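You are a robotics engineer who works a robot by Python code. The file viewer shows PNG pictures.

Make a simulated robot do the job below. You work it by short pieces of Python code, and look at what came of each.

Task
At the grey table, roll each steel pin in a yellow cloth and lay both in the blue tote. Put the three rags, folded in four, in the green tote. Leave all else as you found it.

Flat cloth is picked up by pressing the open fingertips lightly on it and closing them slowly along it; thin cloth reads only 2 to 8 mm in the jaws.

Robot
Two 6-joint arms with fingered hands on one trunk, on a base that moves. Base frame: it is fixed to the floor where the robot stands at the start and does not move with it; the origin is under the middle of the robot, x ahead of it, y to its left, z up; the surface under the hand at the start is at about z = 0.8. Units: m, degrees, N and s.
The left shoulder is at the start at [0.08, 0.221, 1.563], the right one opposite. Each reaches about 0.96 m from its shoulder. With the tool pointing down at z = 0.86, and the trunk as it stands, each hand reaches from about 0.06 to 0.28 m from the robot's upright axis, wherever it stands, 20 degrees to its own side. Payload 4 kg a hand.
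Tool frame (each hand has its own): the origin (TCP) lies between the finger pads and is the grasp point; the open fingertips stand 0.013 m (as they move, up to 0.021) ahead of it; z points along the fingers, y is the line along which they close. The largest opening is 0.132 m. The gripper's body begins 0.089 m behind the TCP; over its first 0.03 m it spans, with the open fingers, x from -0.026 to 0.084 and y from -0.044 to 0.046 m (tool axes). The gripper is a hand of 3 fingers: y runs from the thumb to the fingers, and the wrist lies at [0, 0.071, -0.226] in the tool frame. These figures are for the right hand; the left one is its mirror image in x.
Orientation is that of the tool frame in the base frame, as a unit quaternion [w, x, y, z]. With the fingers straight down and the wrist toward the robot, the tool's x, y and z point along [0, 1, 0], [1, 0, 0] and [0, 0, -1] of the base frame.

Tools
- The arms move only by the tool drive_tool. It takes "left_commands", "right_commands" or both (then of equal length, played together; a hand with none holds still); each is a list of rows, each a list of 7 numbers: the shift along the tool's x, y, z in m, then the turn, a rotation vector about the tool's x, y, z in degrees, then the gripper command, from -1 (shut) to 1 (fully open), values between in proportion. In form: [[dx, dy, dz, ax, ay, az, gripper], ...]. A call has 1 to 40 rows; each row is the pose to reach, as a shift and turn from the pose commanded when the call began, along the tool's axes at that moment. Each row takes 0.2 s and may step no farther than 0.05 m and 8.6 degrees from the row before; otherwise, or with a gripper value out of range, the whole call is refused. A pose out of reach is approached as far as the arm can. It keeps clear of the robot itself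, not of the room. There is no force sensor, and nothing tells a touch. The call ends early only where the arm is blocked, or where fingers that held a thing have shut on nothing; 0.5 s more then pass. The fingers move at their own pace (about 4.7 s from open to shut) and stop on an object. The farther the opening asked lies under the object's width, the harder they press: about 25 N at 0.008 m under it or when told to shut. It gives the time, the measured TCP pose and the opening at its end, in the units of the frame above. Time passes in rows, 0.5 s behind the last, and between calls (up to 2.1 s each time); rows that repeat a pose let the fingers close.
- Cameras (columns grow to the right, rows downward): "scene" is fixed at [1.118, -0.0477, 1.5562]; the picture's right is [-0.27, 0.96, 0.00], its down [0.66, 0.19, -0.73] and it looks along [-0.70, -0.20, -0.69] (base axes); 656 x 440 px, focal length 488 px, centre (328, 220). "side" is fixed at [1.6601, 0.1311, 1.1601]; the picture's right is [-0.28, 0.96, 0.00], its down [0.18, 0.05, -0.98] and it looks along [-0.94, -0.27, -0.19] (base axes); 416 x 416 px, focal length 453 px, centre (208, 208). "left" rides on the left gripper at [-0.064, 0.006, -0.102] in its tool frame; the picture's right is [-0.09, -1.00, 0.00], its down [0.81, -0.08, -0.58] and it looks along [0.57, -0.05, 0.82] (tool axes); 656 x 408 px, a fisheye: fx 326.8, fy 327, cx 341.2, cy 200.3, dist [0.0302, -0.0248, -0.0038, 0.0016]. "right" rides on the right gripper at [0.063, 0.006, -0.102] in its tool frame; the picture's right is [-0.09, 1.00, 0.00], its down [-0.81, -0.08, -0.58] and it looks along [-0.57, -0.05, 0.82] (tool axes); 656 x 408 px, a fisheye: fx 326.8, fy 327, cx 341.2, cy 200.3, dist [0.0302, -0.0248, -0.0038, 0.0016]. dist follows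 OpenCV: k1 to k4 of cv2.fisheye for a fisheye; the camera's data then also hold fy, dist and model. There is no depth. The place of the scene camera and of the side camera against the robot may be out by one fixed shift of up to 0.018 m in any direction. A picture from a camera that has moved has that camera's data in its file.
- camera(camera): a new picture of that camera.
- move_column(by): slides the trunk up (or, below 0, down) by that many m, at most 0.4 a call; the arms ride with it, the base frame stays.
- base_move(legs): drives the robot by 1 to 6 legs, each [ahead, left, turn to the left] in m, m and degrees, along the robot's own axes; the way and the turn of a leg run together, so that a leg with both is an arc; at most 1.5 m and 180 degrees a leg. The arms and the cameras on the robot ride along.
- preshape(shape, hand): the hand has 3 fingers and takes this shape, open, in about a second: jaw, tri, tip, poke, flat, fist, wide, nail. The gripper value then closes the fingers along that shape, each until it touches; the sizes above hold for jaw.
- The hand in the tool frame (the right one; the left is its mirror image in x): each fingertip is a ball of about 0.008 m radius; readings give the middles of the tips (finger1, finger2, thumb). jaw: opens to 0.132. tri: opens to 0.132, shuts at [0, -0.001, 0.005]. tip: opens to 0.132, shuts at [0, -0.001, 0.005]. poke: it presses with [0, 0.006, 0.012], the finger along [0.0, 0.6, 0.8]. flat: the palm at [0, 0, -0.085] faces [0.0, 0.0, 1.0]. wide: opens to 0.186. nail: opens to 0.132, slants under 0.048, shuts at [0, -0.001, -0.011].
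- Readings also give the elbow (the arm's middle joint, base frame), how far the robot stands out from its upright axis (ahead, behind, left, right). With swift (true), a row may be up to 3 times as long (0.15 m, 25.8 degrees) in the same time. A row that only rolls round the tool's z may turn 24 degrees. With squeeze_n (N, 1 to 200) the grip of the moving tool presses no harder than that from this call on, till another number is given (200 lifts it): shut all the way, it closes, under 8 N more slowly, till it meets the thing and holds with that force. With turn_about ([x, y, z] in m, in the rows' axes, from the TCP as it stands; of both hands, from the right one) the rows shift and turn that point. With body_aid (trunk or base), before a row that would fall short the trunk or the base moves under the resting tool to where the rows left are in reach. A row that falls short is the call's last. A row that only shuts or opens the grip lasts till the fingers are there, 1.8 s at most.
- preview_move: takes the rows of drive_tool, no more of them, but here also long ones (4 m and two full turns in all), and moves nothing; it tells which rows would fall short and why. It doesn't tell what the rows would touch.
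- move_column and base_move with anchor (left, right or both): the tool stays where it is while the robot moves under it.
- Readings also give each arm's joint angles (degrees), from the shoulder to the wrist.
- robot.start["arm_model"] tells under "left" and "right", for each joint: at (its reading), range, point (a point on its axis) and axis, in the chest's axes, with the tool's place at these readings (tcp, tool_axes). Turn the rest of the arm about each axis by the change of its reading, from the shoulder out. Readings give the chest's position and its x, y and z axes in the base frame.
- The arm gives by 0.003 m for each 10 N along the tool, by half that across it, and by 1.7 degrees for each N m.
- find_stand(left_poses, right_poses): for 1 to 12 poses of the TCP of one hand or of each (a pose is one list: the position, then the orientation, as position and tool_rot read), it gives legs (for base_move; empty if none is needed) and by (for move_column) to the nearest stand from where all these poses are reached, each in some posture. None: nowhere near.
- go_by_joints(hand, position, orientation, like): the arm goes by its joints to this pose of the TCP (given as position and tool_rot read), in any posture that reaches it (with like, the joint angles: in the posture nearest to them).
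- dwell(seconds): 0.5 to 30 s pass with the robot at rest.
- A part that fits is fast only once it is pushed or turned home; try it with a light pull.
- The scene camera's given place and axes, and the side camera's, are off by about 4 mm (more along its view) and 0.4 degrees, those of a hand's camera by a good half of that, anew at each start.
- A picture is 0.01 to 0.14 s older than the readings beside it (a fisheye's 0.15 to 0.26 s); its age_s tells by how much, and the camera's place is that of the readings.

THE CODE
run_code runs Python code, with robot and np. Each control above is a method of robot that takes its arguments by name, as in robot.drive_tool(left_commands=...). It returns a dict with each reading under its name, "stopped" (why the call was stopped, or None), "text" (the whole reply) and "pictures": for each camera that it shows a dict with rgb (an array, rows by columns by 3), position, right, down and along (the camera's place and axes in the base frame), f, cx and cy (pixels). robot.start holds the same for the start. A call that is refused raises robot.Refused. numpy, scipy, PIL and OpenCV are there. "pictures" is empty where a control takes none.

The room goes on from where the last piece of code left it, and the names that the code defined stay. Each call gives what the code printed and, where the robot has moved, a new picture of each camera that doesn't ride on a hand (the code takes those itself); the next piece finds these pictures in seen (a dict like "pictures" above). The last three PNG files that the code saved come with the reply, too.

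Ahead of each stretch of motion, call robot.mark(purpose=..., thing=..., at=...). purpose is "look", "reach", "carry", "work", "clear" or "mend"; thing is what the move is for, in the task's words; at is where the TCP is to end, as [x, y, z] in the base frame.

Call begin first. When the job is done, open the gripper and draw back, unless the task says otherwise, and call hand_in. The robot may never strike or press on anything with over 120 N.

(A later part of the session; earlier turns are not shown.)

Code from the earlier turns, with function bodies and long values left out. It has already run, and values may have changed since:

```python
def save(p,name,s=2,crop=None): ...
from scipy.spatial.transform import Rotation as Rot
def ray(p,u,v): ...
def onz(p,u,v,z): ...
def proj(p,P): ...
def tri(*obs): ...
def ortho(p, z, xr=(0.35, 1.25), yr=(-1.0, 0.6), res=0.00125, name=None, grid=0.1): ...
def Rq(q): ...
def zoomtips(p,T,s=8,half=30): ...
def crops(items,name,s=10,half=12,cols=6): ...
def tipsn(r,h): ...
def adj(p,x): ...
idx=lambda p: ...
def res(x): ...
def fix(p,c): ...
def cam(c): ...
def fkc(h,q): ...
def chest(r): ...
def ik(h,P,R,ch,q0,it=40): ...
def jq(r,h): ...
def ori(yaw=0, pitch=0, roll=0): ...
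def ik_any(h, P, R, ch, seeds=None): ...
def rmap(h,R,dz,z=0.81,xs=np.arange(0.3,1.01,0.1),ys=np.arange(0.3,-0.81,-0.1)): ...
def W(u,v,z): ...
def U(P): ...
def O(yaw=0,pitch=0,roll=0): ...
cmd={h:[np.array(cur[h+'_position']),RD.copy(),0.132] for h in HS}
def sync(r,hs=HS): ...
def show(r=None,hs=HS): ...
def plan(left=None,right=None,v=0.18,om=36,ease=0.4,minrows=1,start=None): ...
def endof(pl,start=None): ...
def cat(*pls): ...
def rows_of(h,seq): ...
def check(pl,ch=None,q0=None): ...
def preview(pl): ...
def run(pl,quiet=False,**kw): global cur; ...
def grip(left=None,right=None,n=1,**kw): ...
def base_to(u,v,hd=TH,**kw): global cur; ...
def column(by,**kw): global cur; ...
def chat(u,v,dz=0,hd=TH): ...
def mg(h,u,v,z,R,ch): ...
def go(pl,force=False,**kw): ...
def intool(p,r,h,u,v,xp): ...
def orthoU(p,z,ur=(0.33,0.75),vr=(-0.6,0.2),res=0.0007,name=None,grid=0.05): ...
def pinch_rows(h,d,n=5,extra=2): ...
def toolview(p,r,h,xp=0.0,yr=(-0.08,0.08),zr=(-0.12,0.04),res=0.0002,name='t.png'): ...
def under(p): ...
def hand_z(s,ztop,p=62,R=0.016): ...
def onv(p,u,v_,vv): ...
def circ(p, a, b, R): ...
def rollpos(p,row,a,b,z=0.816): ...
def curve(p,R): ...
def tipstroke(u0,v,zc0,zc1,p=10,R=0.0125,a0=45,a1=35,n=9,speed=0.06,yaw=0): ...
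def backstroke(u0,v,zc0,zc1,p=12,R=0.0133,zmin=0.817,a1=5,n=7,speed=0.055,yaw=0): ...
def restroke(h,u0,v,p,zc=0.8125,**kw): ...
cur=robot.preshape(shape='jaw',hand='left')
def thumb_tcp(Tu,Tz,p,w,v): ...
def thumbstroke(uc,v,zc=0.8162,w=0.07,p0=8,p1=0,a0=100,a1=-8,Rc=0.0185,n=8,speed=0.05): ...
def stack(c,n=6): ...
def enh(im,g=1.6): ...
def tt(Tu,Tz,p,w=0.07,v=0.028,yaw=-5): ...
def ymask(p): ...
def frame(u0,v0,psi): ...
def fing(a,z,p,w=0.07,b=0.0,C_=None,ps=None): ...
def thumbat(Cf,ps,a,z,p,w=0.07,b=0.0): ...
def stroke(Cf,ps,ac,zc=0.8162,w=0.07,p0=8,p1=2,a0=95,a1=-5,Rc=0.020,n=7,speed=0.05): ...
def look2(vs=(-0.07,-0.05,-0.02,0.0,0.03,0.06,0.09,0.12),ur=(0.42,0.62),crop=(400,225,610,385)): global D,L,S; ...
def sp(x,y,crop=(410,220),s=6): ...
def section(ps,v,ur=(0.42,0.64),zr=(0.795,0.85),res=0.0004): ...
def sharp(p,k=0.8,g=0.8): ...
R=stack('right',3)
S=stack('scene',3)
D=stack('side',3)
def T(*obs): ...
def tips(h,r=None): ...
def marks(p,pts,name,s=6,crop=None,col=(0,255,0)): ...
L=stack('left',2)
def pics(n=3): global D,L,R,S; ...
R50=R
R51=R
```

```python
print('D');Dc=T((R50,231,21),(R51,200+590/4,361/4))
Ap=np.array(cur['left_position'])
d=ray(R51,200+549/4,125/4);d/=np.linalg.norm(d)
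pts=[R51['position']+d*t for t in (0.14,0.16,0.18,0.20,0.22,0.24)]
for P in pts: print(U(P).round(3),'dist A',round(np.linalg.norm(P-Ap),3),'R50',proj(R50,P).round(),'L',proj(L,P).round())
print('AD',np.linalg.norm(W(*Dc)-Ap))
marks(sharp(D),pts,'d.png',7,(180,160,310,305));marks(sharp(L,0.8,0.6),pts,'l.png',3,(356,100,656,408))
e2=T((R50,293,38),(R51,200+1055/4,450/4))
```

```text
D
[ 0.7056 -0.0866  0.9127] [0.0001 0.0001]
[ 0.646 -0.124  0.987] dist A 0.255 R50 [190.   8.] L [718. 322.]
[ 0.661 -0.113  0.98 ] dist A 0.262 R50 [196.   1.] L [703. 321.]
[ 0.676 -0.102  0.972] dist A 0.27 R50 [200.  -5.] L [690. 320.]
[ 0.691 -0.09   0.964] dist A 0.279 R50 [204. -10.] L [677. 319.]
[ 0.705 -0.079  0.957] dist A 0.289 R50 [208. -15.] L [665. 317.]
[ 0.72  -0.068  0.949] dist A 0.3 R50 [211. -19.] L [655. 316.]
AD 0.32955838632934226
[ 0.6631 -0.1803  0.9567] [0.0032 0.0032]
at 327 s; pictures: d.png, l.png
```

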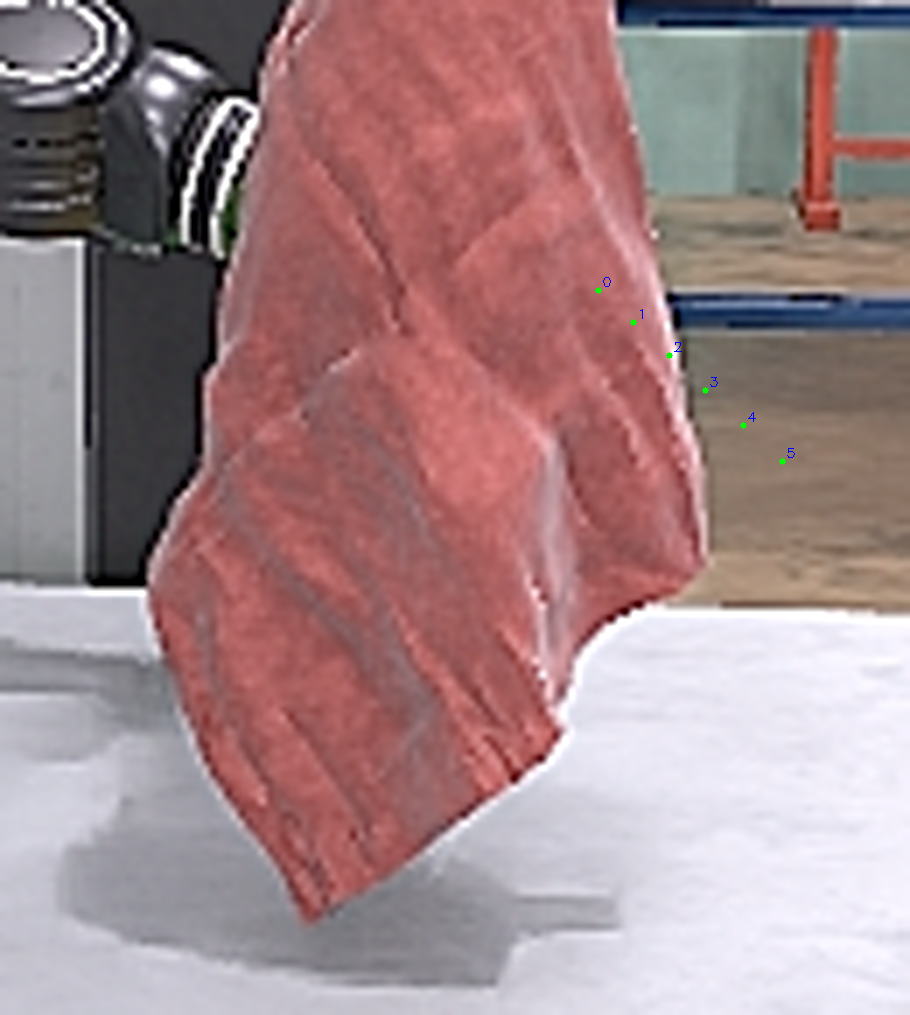

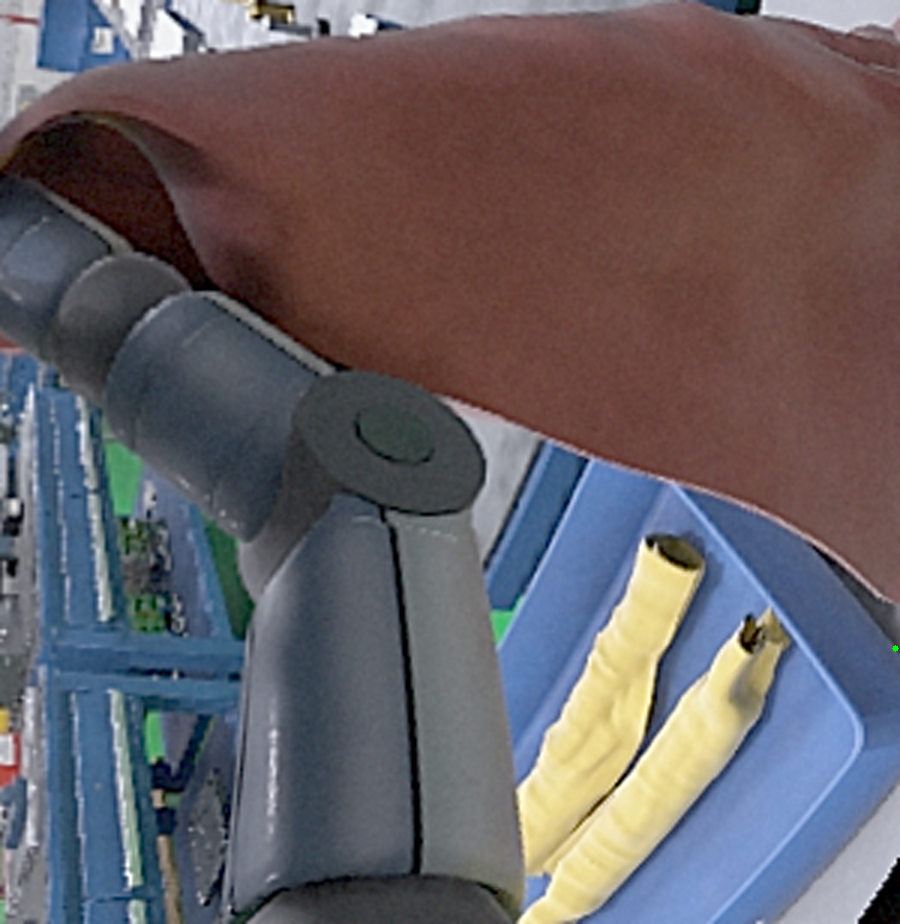

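```python
def pv(pl):
    t=robot.preview_move(**{h+'_commands':rows_of(h,pl[h][:40]) for h in pl})['text'];print('   ',[l for l in t.split('\n') if 'short' in l or 'reach' in l])
for o in [(-110,0,35),(-125,0,35),(-125,0,45),(-135,-15,40),(-150,0,35),(-150,-20,35)]:
    print(o);pl=plan(right=[(W(0.61,-0.13,0.99),O(-80,0,42),0.05,0.15),(W(0.655,-0.10,1.0),O(*o),0.05,0.15)],om=41);check(pl);pv(pl)
```

```text
(-110, 0, 35)
right 11 rows margins [50, 49, 45, 43, 42, 39, 25, 13, 4, -1, -3] q end [-67.   8.  84. -32. -50. 176.] maxdq 50
    ['right hand would fall short: row 10, 11 (row 10: the arm would meet the other arm; short by 0.008 m and 3.0 degrees; the last pose is in reach with the trunk moved by -0.2 m; with body_aid the robot looks for a place from which the rows are in reach)']
(-125, 0, 35)
right 13 rows margins [50, 49, 45, 43, 42, 40, 25, 12, 1, -7, -14, -19, -21] q end [-69.  14.  76. -43. -59. 193.] maxdq 50
    ['right hand would fall short: row 10, 11, 12, 13 (row 10: joint 6 at its end (1 is at the shoulder); short by 0.006 m and 6.0 degrees; the last pose is in reach with the trunk moved by -0.25 m; with body_aid the robot looks for a place from which the rows are in reach)']
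(-125, 0, 45)
right 13 rows margins [50, 49, 45, 43, 42, 40, 25, 9, -2, -11, -19, -24, -26] q end [-72.  16.  69. -55. -61. 198.] maxdq 49
    ['right hand would fall short: row 10, 11, 12, 13 (row 10: joint 6 at its end (1 is at the shoulder); short by 0.01 m and 9.0 degrees; another posture of the arm reaches the last pose; with body_aid the robot looks for a place from which the rows are in reach)']
(-135, -15, 40)
right 15 rows margins [50, 49, 46, 43, 42, 41, 29, 12, -3, -15, -25, -34, -42, -47, -48] q end [-73.  14.  70. -66. -61. 221.] maxdq 49
    ['right hand would fall short: row 10, 11, 12, 13, 14, 15 (row 10: joint 6 at its end (1 is at the shoulder); short by 0.006 m and 9.0 degrees; another posture of the arm reaches the last pose; with body_aid the robot looks for a place from which the rows are in reach)']
(-150, 0, 35)
right 16 rows margins [50, 49, 45, 43, 42, 40, 24, 9, -1, -10, -18, -25, -32, -38, -42, -44] q end [-69.  25.  59. -51. -74. 216.] maxdq 51
    ['right hand would fall short: row 10, 11, 12, 13, 14, 15, 16 (row 10: joint 6 at its end (1 is at the shoulder); short by 0.005 m and 8.0 degrees; the last pose is in reach with the trunk moved by -0.35 m; with body_aid the robot looks for a place from which the rows are in reach)']
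(-150, -20, 35)
right 16 rows margins [50, 49, 45, 43, 42, 39, 22, 4, -10, -23, -33, -41, -49, -56, -61, -63] q end [-73.  18.  64. -69. -71. 235.] maxdq 52
    ['right hand would fall short: row 9, 10, 11, 12, 13, 14, 15, 16 (row 9: joint 6 at its end (1 is at the shoulder); short by 0.003 m and 5.0 degrees; another posture of the arm reaches the last pose; with body_aid the robot looks for a place from which the rows are in reach)']
at 327 s; pictures: scene, side
```

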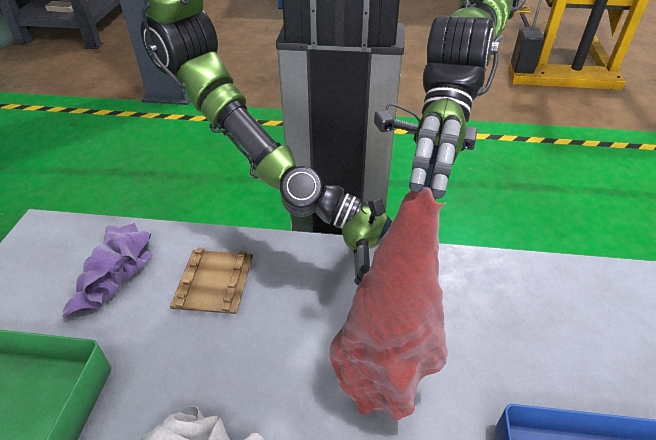

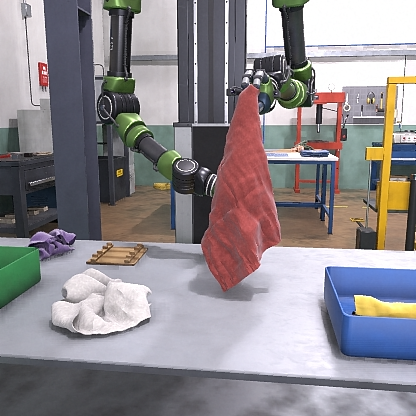

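```python
for P_,o in [((0.72,-0.14,1.24),(55,94,0)),((0.72,-0.14,1.24),(70,94,0)),((0.70,-0.12,1.24),(70,100,0)),((0.74,-0.16,1.24),(70,100,0))]:
    print(P_,o);pl=plan(left=[(W(*P_),O(*o),0,0.15)],right=[(W(0.58,-0.185,0.985),O(-58,0,70),0.05,0.15)],om=36);check(pl);pv(pl)
```

```text
(0.72, -0.14, 1.24) (55, 94, 0)
left 12 rows margins [7, 7, 8, 10, 12, 15, 18, 18, 13, 8, 5, 4] q end [ -45.   -2.  115.  -58. -111.   77.] maxdq 14
right 12 rows margins [50, 49, 48, 47, 46, 46, 45, 44, 43, 42, 42, 42] q end [-59. -24.  93. 110. -14. -11.] maxdq 1
    ['every row is in reach']
(0.72, -0.14, 1.24) (70, 94, 0)
left 14 rows margins [7, 7, 8, 10, 12, 15, 18, 16, 11, 6, 2, -1, -4, -4] q end [ -43.    6.  105.  -60. -120.   85.] maxdq 14
right 14 rows margins [50, 49, 48, 48, 47, 46, 46, 45, 44, 44, 43, 42, 42, 42] q end [-59. -24.  93. 110. -14. -11.] maxdq 1
    ['left hand would fall short: row 13, 14 (row 13: joint 5 at its end (1 is at the shoulder); short by 0.002 m and 5.0 degrees; no clear posture reaches the last pose from here; it does with the base -0.1 m ahead and 0.0 to the left; it does with the tool turned by [15.0, -3.0, 0.0] degrees about the base axes; with body_aid the robot looks for a place from which the rows are in reach)']
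(0.7, -0.12, 1.24) (70, 100, 0)
left 14 rows margins [7, 7, 9, 10, 13, 15, 18, 18, 13, 8, 4, 0, -2, -3] q end [ -43.    1.  106.  -65. -118.   85.] maxdq 15
right 14 rows margins [50, 49, 48, 48, 47, 46, 46, 45, 44, 44, 43, 42, 42, 42] q end [-59. -24.  93. 110. -14. -11.] maxdq 1
    ['left hand would fall short: row 14 (row 14: joint 5 at its end (1 is at the shoulder); short by 0.002 m and 4.0 degrees; no clear posture reaches the last pose from here; it does with the base -0.1 m ahead and 0.0 to the left; it does with the tool turned by [15.0, -3.0, 0.0] degrees about the base axes; with body_aid the robot looks for a place from which the rows are in reach)']
(0.74, -0.16, 1.24) (70, 100, 0)
left 14 rows margins [7, 8, 9, 12, 14, 18, 22, 18, 13, 8, 4, 0, -1, -2] q end [ -44.   10.   96.  -64. -118.   87.] maxdq 14
right 14 rows margins [50, 49, 48, 48, 47, 46, 46, 45, 44, 44, 43, 42, 42, 42] q end [-59. -24.  93. 110. -14. -11.] maxdq 1
    ['left hand would fall short: row 14 (row 14: joint 5 at its end (1 is at the shoulder); short by 0.001 m and 3.0 degrees; no clear posture reaches the last pose from here; it does with the base -0.071 m ahead and 0.071 to the left; it does with the tool turned by [15.0, -3.0, 0.0] degrees about the base axes; with body_aid the robot looks for a place from which the rows are in reach)']
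at 327 s; pictures: scene, side
```

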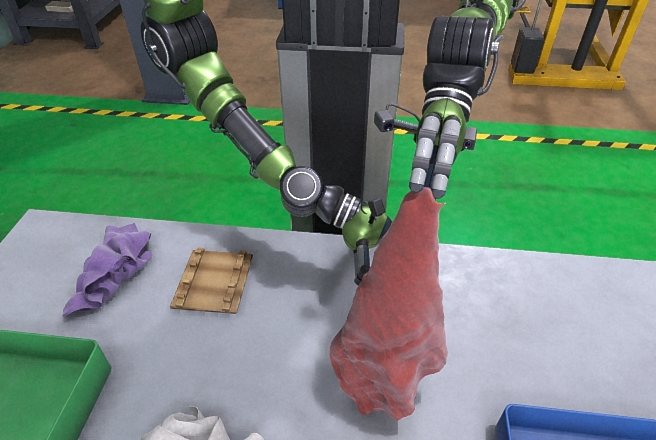

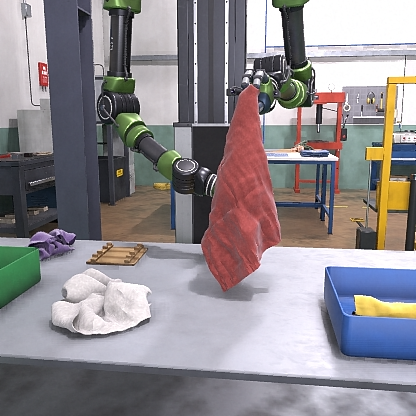

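```python
for LP,lo,o in [((0.72,-0.13,1.245),(57,96,0),(-80,0,45)),((0.72,-0.13,1.245),(57,96,0),(-75,0,50)),((0.74,-0.11,1.25),(57,96,0),(-80,0,45)),((0.74,-0.11,1.25),(57,96,0),(-85,-10,50))]:
    Bp=np.array(LP)+[-0.060,-0.008,-0.258];G=Bp+[0.02,-0.008,0.012];R_=O(*o)
    print(LP,o);pl=plan(left=[(W(*LP),O(*lo),0,0.15),(None,None,0)],right=[(W(*G)-0.07*R_[:,2],R_,0.05,0.15),(W(*G),R_,0.05,0.1)],om=36);check(pl);pv(pl)
```

```text
(0.72, -0.13, 1.245) (-80, 0, 45)
left 15 rows margins [7, 7, 8, 10, 12, 15, 18, 17, 11, 6, 4, 4, 4, 4, 4] q end [ -44.   -2.  114.  -60. -111.   77.] maxdq 14
right 15 rows margins [49, 48, 46, 46, 44, 41, 39, 38, 38, 37, 38, 41, 46, 50, 51] q end [-55.  -6.  96.   7. -33. 114.] maxdq 29
    ['every row is in reach']
(0.72, -0.13, 1.245) (-75, 0, 50)
left 15 rows margins [7, 7, 8, 10, 12, 15, 18, 17, 11, 6, 4, 4, 4, 4, 4] q end [ -44.   -2.  114.  -60. -111.   77.] maxdq 14
right 15 rows margins [49, 48, 46, 46, 45, 42, 40, 39, 38, 38, 38, 41, 46, 50, 51] q end [-54.  -8.  95.  16. -28. 100.] maxdq 23
    ['right hand would fall short: row 10, 11 (row 10: the arm would meet the other arm; short by 0.004 m and 3.0 degrees; another posture of the arm reaches the last pose; with body_aid the robot looks for a place from which the rows are in reach)']
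(0.74, -0.11, 1.25) (-80, 0, 45)
left 15 rows margins [7, 7, 8, 10, 12, 15, 18, 20, 15, 9, 7, 7, 7, 7, 7] q end [ -40.   -2.  114.  -60. -107.   74.] maxdq 12
right 15 rows margins [49, 48, 47, 47, 44, 42, 40, 40, 40, 40, 41, 44, 49, 52, 53] q end [-54.  -2.  92.   8. -33. 113.] maxdq 29
    ['left hand would fall short: row 9, 10 (row 9: the arm would meet the other arm; short by 0.003 m and 6.0 degrees; another posture of the arm reaches the last pose; with body_aid the robot looks for a place from which the rows are in reach)', 'right hand would fall short: row 9, 10 (row 9: the arm would meet the other arm; short by 0.004 m and 2.0 degrees; another posture of the arm reaches the last pose; with body_aid the robot looks for a place from which the rows are in reach)']
(0.74, -0.11, 1.25) (-85, -10, 50)
left 15 rows margins [7, 7, 8, 10, 12, 15, 18, 20, 15, 9, 7, 7, 7, 7, 7] q end [ -40.   -2.  114.  -60. -107.   74.] maxdq 12
right 15 rows margins [49, 48, 47, 47, 46, 45, 43, 43, 39, 32, 31, 35, 40, 44, 45] q end [-55.  -5.  90.  -0. -17. 126.] maxdq 31
    ['every row is in reach']
at 327 s; pictures: scene, side
```

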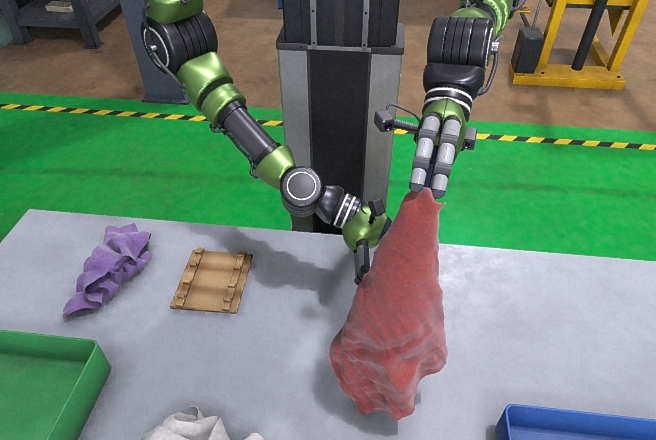

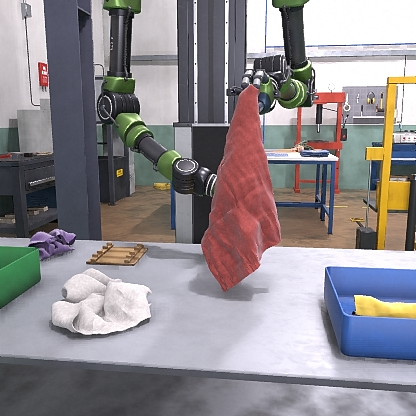

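```python
pl=plan(left=[(W(0.73,-0.12,1.245),O(56,96,0),0,0.15)],right=[(W(0.605,-0.145,1.0),O(-82,-8,51),0.05,0.15)],om=33)
robot.mark(purpose='reach',thing='red rag second corner',at=[float(x) for x in W(0.69,-0.136,1.0)])
go(pl)
```

```text
left 13 rows margins [7, 7, 8, 10, 11, 13, 16, 19, 19, 14, 10, 7, 7] q end [ -42.   -3.  115.  -60. -108.   75.] maxdq 13
right 13 rows margins [50, 49, 49, 47, 46, 44, 43, 41, 32, 23, 18, 15, 14] q end [-68. -14.  98. -31. -20. 157.] maxdq 50
right hand would fall short: row 7, 8, 9, 10, 11, 12 (row 7: the arm can't take that pose from this posture; short by 0.003 m and 2.0 degrees; another posture of the arm reaches the last pose; with body_aid the robot looks for a place from which the rows are in reach)
left fingertips at the last pose, as now bent (base frame): [[0.753, -0.007, 1.249], [0.73, 0.002, 1.245], [0.742, -0.002, 1.236]]
right fingertips at the last pose, as now bent (base frame): [[0.641, -0.079, 1.002], [0.626, -0.081, 0.983], [0.613, -0.017, 1.002]]
Traceback (most recent call last):
  File "code135", line 4, in <module>
    go(pl)
    ~~^^^^
  File "code13", line 6, in go
    print(pv);raise RuntimeError('preview')
              ^^^^^^^^^^^^^^^^^^^^^^^^^^^^^
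RuntimeError: preview
at 327 s; pictures: scene, side
```

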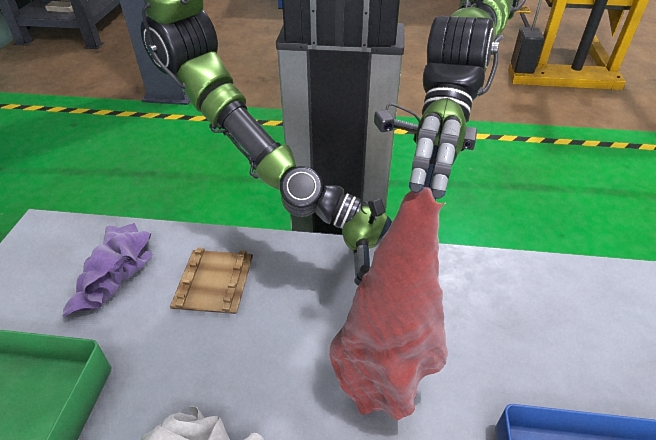

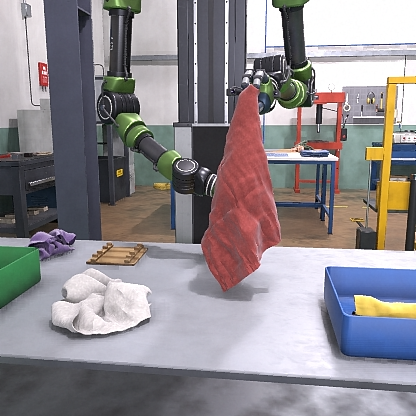

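```python
pics(2);R52=R
save(sharp(R,1.2,0.7),'r.png',2);save(sharp(S),'s.png',4,(290,170,530,440));save(sharp(D),'d.png',5,(170,70,350,310))
```

```text
at 327 s; pictures: r.png, s.png, d.png
```

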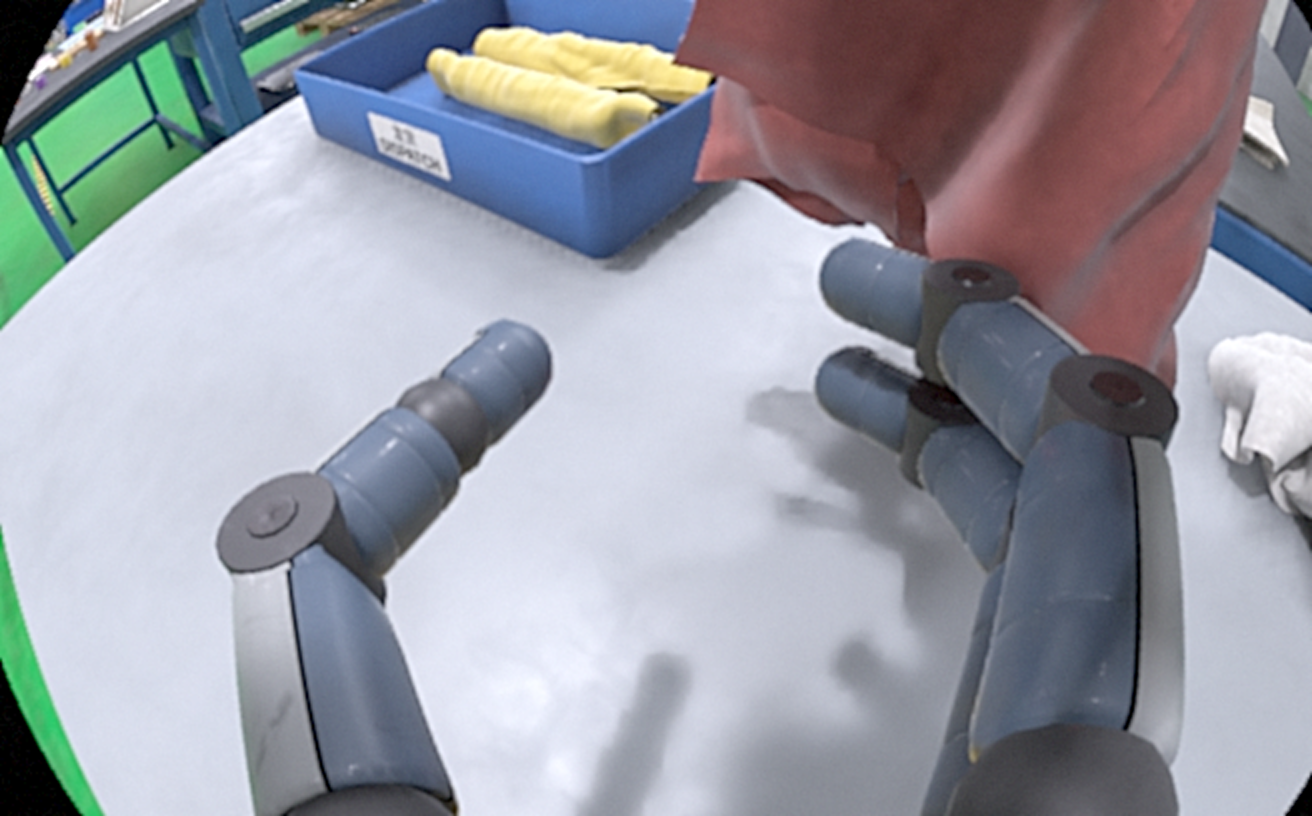

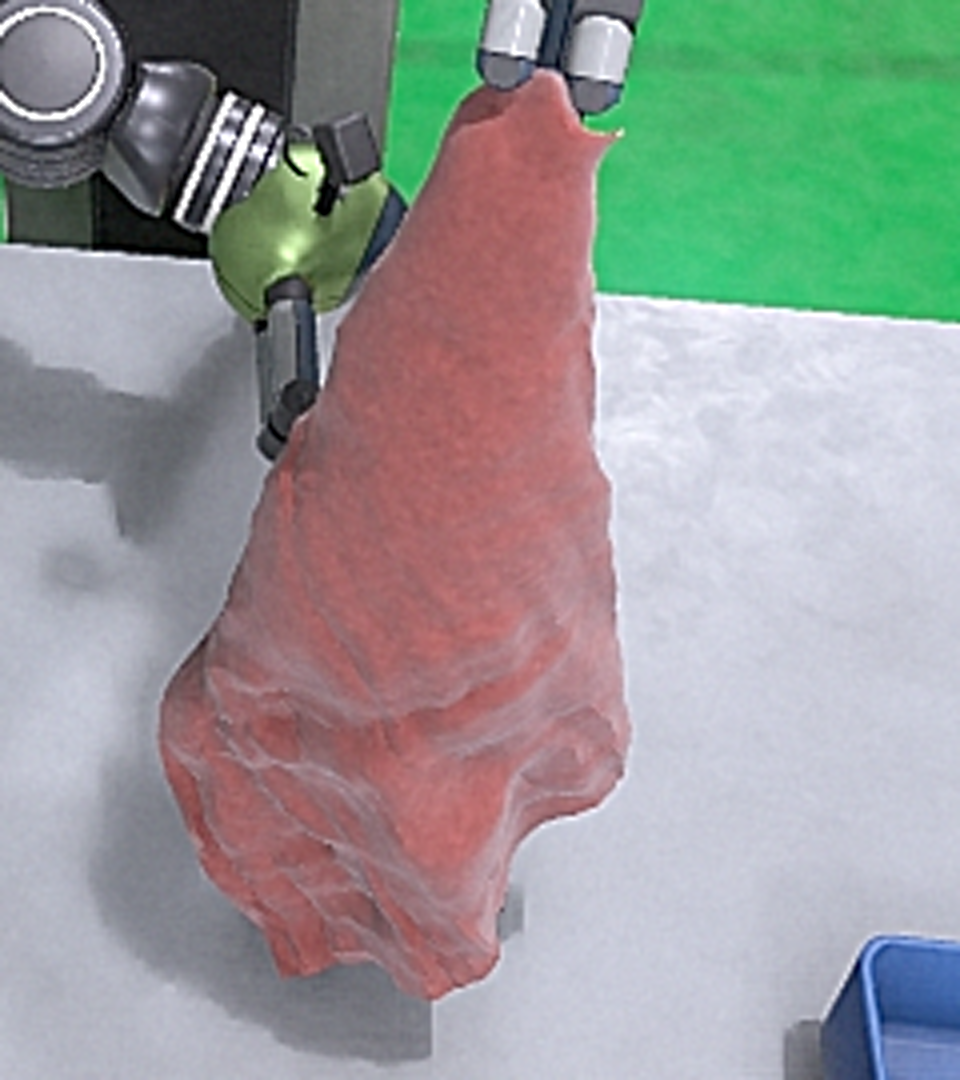

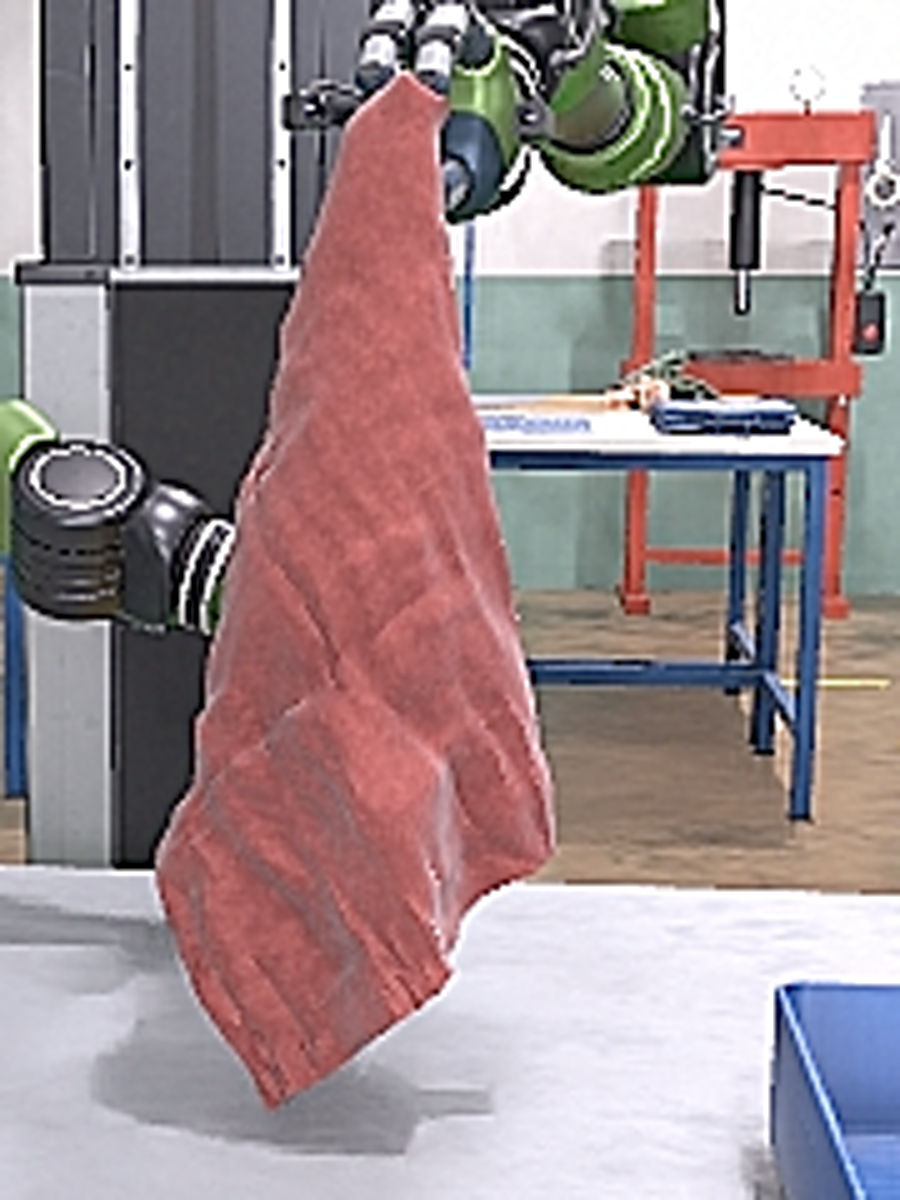

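```python
def ok(pl):
    t=robot.preview_move(**{h+'_commands':rows_of(h,pl[h][:40]) for h in pl})['text'];return 'would fall short' not in t
done=False
for o,z in [((-80,0,45),0.995),((-77,0,47),0.99),((-72,0,50),0.99)]:
    pl=plan(left=[(W(0.715,-0.14,1.24),O(23,95,0),0,0.15),(W(0.73,-0.12,1.245),O(56,96,0),0,0.15)],right=[(W(0.60,-0.16,0.975),O(-58,0,50),0.05,0.15),(W(0.61,-0.145,z),O(*o),0.05,0.15)],om=33)
    print(o,ok(pl))
    if ok(pl): go(pl);done=True;break
```

```text
(-80, 0, 45) True
left 13 rows margins [7, 7, 8, 10, 11, 13, 16, 19, 19, 14, 10, 7, 7] q end [ -42.   -3.  115.  -60. -108.   75.] maxdq 13
right 13 rows margins [49, 49, 48, 47, 47, 48, 47, 46, 46, 44, 42, 39, 37] q end [-66. -11. 100. -10. -32. 135.] maxdq 19
NOTE ["left joints allow a turn about the tool's z of: [0.0, -60.0]", "right joints allow a turn about the tool's z of: [10.0, 0.0]"]
t 330.8 stopped None base [0.3008, -0.2602, 9.1] chest z 1.5775
  left uvz [ 0.7304 -0.1189  1.2443] err mm [ 0.4  1.1 -0.7] deg [ 0.   0.1 -0.2] w 0.0 tips [[-0.0111, 0.004, 0.0047], [0.0113, -0.0019, 0.0022], [-0.0005, -0.0079, 0.0017]] q [-41.8, -3.5, 0.0, 115.1, -59.6, -107.4, 75.2]
  right uvz [ 0.6102 -0.1444  0.9951] err mm [0.2 0.6 0.1] deg [-0.2 -0.  -0.1] w 0.0508 tips [[0.0121, 0.0331, 0.005], [-0.0115, 0.0331, 0.0042], [0.0, -0.0344, 0.0034]] q [-66.2, -10.8, 0.0, 99.3, -11.2, -32.0, 135.9]
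at 331 s; pictures: scene, side
```

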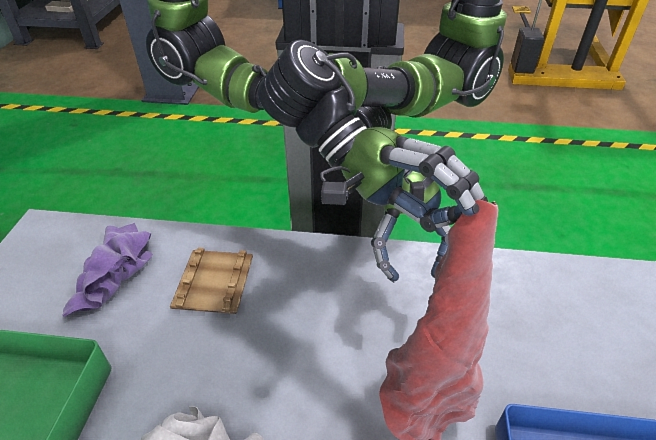

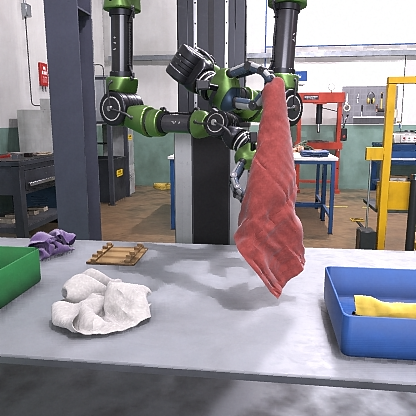

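```python
pics(2);R52=R
save(sharp(R,1.2,0.7),'r.png',2);save(sharp(L,1.2,0.7),'l.png',1.5);save(sharp(D),'d.png',5,(190,70,350,310))
```

```text
at 333 s; pictures: r.png, l.png, d.png
```

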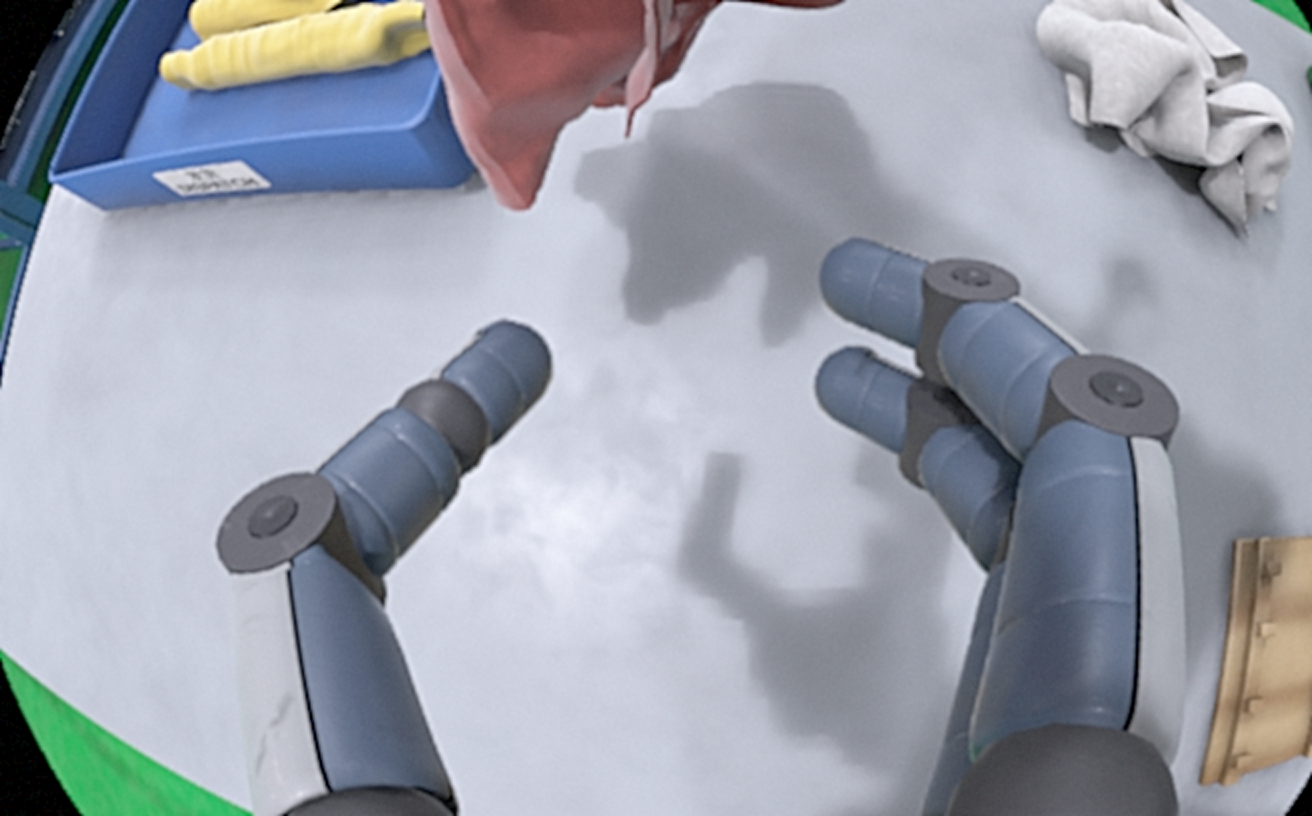

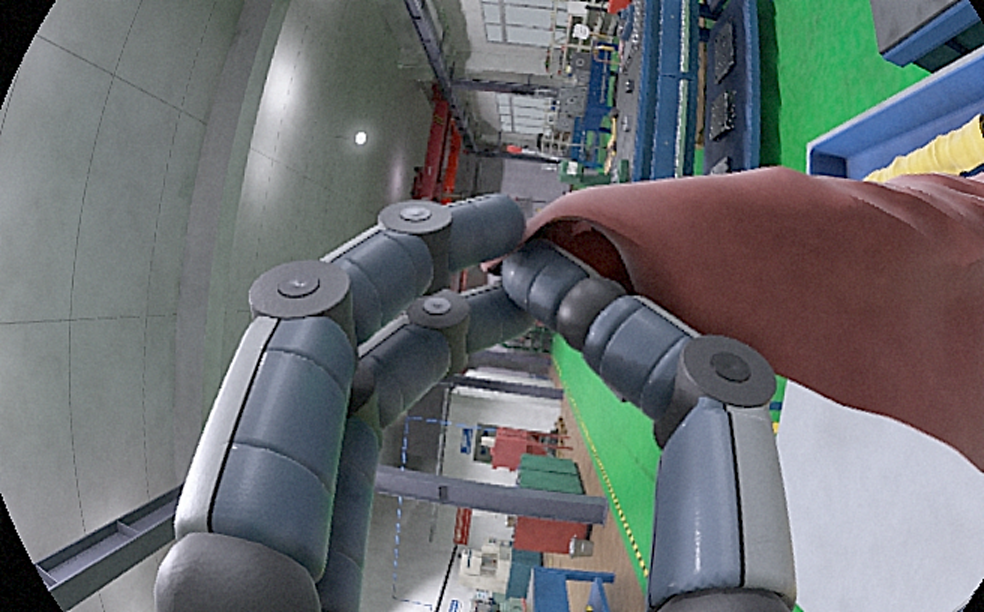

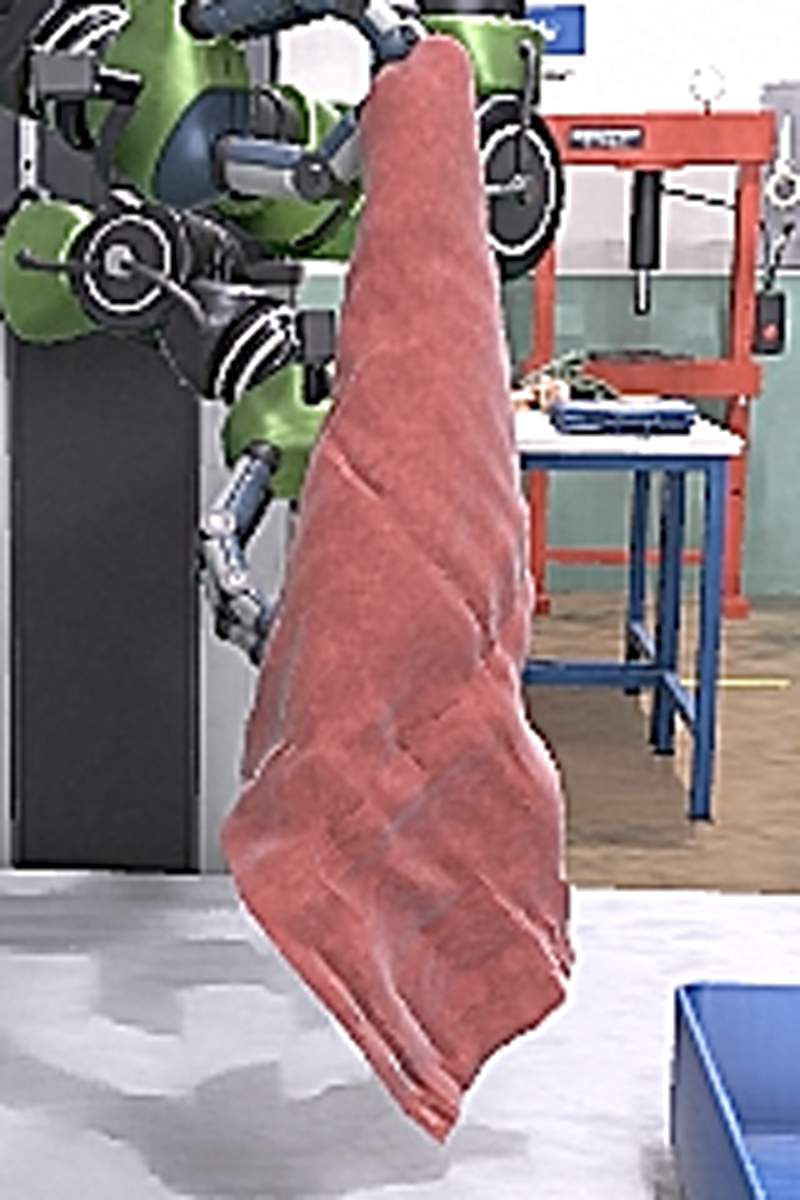

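```python
Ap=np.array(cur['left_position'])
def along(p,x,y,A,dist):
    d=ray(p,x,y);d/=np.linalg.norm(d);ts=np.linspace(0.1,0.45,701);P=p['position']+ts[:,None]*d;i=np.argmin(np.abs(np.linalg.norm(P-A,axis=1)-dist)+(ts<0.16)*1);return P[i],ts[i]
d=ray(R52,314,67.5);d/=np.linalg.norm(d)
for t in (0.15,0.17,0.19,0.21,0.23):
    P=R52['position']+d*t;print(t,U(P).round(3),np.linalg.norm(P-Ap).round(3))
# rigid turn of the earlier candidates
A0=W(0.7005,-0.1588,1.2341);Rz=Rot.from_euler('z',66,degrees=True)
for P in [W(0.661,-0.113,0.98),W(0.676,-0.102,0.972),W(*Dc)]:
    Q=Ap+Rz.apply(P-A0);print(U(Q).round(3),(proj(R52,Q)*2).round())
```

```text
0.15 [ 0.664 -0.126  0.988] 0.265
0.17 [ 0.674 -0.122  0.971] 0.279
0.19 [ 0.685 -0.119  0.955] 0.293
0.21 [ 0.695 -0.115  0.938] 0.308
0.23 [ 0.706 -0.111  0.921] 0.324
[ 0.672 -0.136  0.99 ] [677.  99.]
[ 0.669 -0.118  0.982] [601. 129.]
[ 0.666 -0.085  0.923] [533. 233.]
at 333 s; pictures: none, as the robot has not moved
```

```python
go(plan(right=[(W(0.645,-0.127,0.997),O(-84,0,44),0.026,0.06),(W(0.687,-0.1285,0.996),O(-86,0,44),0.026,0.06)]))
R=cam('right');save(sharp(R,1.2,0.7),'r.png',2)
```

```text
right 9 rows margins [36, 36, 35, 35, 36, 37, 39, 40, 41] q end [-58.  -2.  91.  -6. -33. 131.] maxdq 2
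right hand would fall short: row 2, 3, 4, 5, 6, 7, 8, 9 (row 2: the arm would meet the other arm; short by 0.012 m and 1.0 degrees; another posture of the arm reaches the last pose; with body_aid the robot looks for a place from which the rows are in reach)
right fingertips at the last pose, as now bent (base frame): [[0.718, -0.051, 1.001], [0.701, -0.055, 0.984], [0.694, 0.013, 0.993]]
Traceback (most recent call last):
  File "code140", line 2, in <module>
    go(plan(right=[(W(0.645,-0.127,0.997),O(-84,0,44),0.026,0.06),(W(0.687,-0.1285,0.996),O(-86,0,44),0.026,0.06)]))
    ~~^^^^^^^^^^^^^^^^^^^^^^^^^^^^^^^^^^^^^^^^^^^^^^^^^^^^^^^^^^^^^^^^^^^^^^^^^^^^^^^^^^^^^^^^^^^^^^^^^^^^^^^^^^^^^^
  File "code13", line 6, in go
    print(pv);raise RuntimeError('preview')
              ^^^^^^^^^^^^^^^^^^^^^^^^^^^^^
RuntimeError: preview
at 333 s; pictures: scene, side
```

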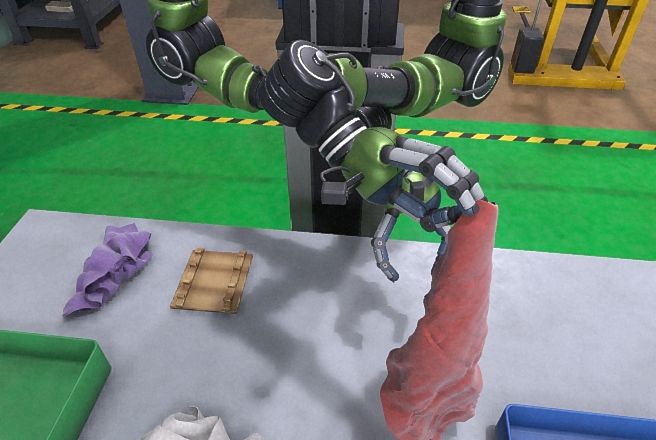

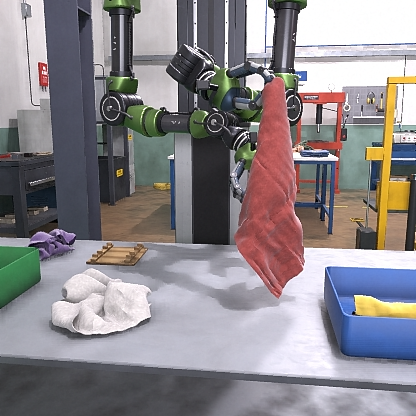

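```python
for o1,o2 in [((-80,0,51),(-82,0,55)),((-78,0,54),(-80,0,58)),((-76,0,56),(-78,0,62))]:
    pl=plan(right=[(W(0.640,-0.129,0.993),O(*o1),0.026,0.06),(W(0.687,-0.1285,0.995),O(*o2),0.026,0.06)])
    print(o2,ok(pl))
    if ok(pl): go(pl);break
R=cam('right');save(sharp(R,1.2,0.7),'r.png',2)
```

```text
(-82, 0, 55) True
right 9 rows margins [36, 36, 35, 36, 36, 37, 38, 39, 39] q end [-60.  -5.  88. -17. -21. 133.] maxdq 2
NOTE ["right joints allow a turn about the tool's z of: [0.0, -30.0]"]
t 334.9 stopped None base [0.3008, -0.2602, 9.1] chest z 1.5775
  right uvz [ 0.6873 -0.1281  0.995 ] err mm [0.3 0.4 0. ] deg [-0.2  0.3  0.2] w 0.0259 tips [[0.012, 0.0207, 0.0053], [-0.0125, 0.0217, 0.0058], [0.0004, -0.0216, 0.0044]] q [-59.7, -4.4, 0.0, 88.1, -16.1, -20.9, 132.2]
at 335 s; pictures: scene, side, r.png
```

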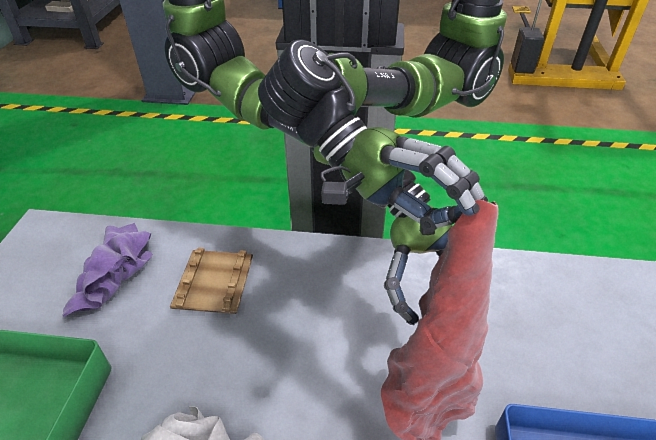

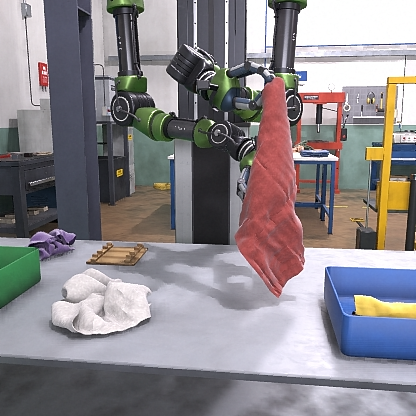

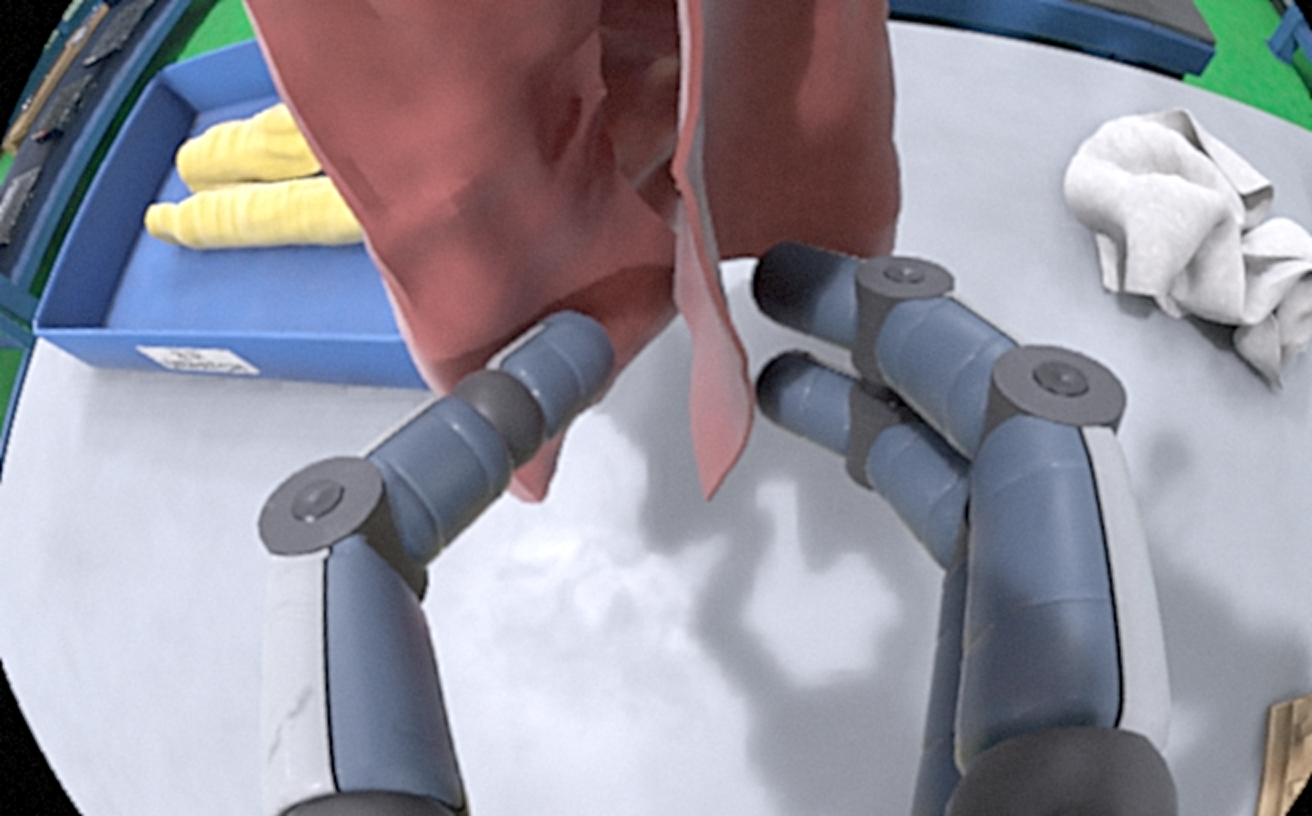

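```python
B=T((R52,314,67.5),(R,354,249.5));print(cmd['right'][1].T@(W(*B)-cmd['right'][0]))
run({'right':pinch_rows('right',W(0,0,0),n=1,extra=1)},squeeze_n=20)
R=cam('right');save(sharp(R,1.2,0.7),'r.png',1.5)
kl=[(W(0.72,-0.11,1.235),O(28,88,0),0),(W(0.70,-0.09,1.20),O(8,78,0),0),(W(0.68,-0.095,1.17),O(0,68,0),0)]
kr=[(W(0.66,-0.21,1.03),O(-55,12,42),0),(W(0.66,-0.29,1.09),O(-25,38,25),0),(W(0.68,-0.335,1.17),O(0,68,0),0)]
pl=plan(left=kl,right=kr,om=40);check(pl);pv(pl)
print([round(np.linalg.norm(a[0]-b[0]),3) for a,b in zip(pl['left'],pl['right'])],np.linalg.norm(cmd['left'][0]-cmd['right'][0]))
```

```text
[ 0.6628 -0.1309  0.9916] [0.0041 0.0041]
[-0.01674175 -0.00095996 -0.01798198]
NOTE ["right joints allow a turn about the tool's z of: [0.0, -30.0]"]
t 338.2 stopped None base [0.3008, -0.2602, 9.1] chest z 1.5775
  right uvz [ 0.6874 -0.128   0.9946] err mm [ 0.4  0.5 -0.4] deg [-0.2  0.3  0.2] w 0.0 tips [[0.0121, 0.0046, 0.0062], [-0.0125, 0.0032, 0.0057], [-0.0004, -0.006, 0.004]] q [-59.7, -4.3, 0.0, 88.0, -16.1, -20.8, 132.2]
left 15 rows margins [7, 11, 15, 16, 12, 9, 7, 6, 5, 4, 4, 4, 4, 4, 4] q end [ -6. -34. 143.  -3. -82.   5.] maxdq 9
right 15 rows margins [47, 51, 44, 39, 35, 32, 28, 25, 22, 18, 17, 15, 14, 13, 13] q end [-50. -19. 134. -21. -96.  45.] maxdq 18
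    ['every row is in reach']
[np.float64(0.252), np.float64(0.249), np.float64(0.244), np.float64(0.24), np.float64(0.236), np.float64(0.232), np.float64(0.231), np.float64(0.231), np.float64(0.231), np.float64(0.232), np.float64(0.232), np.float64(0.234), np.float64(0.236), np.float64(0.239), np.float64(0.24)] 0.2538134157210766
at 338 s; pictures: scene, side, r.png
```

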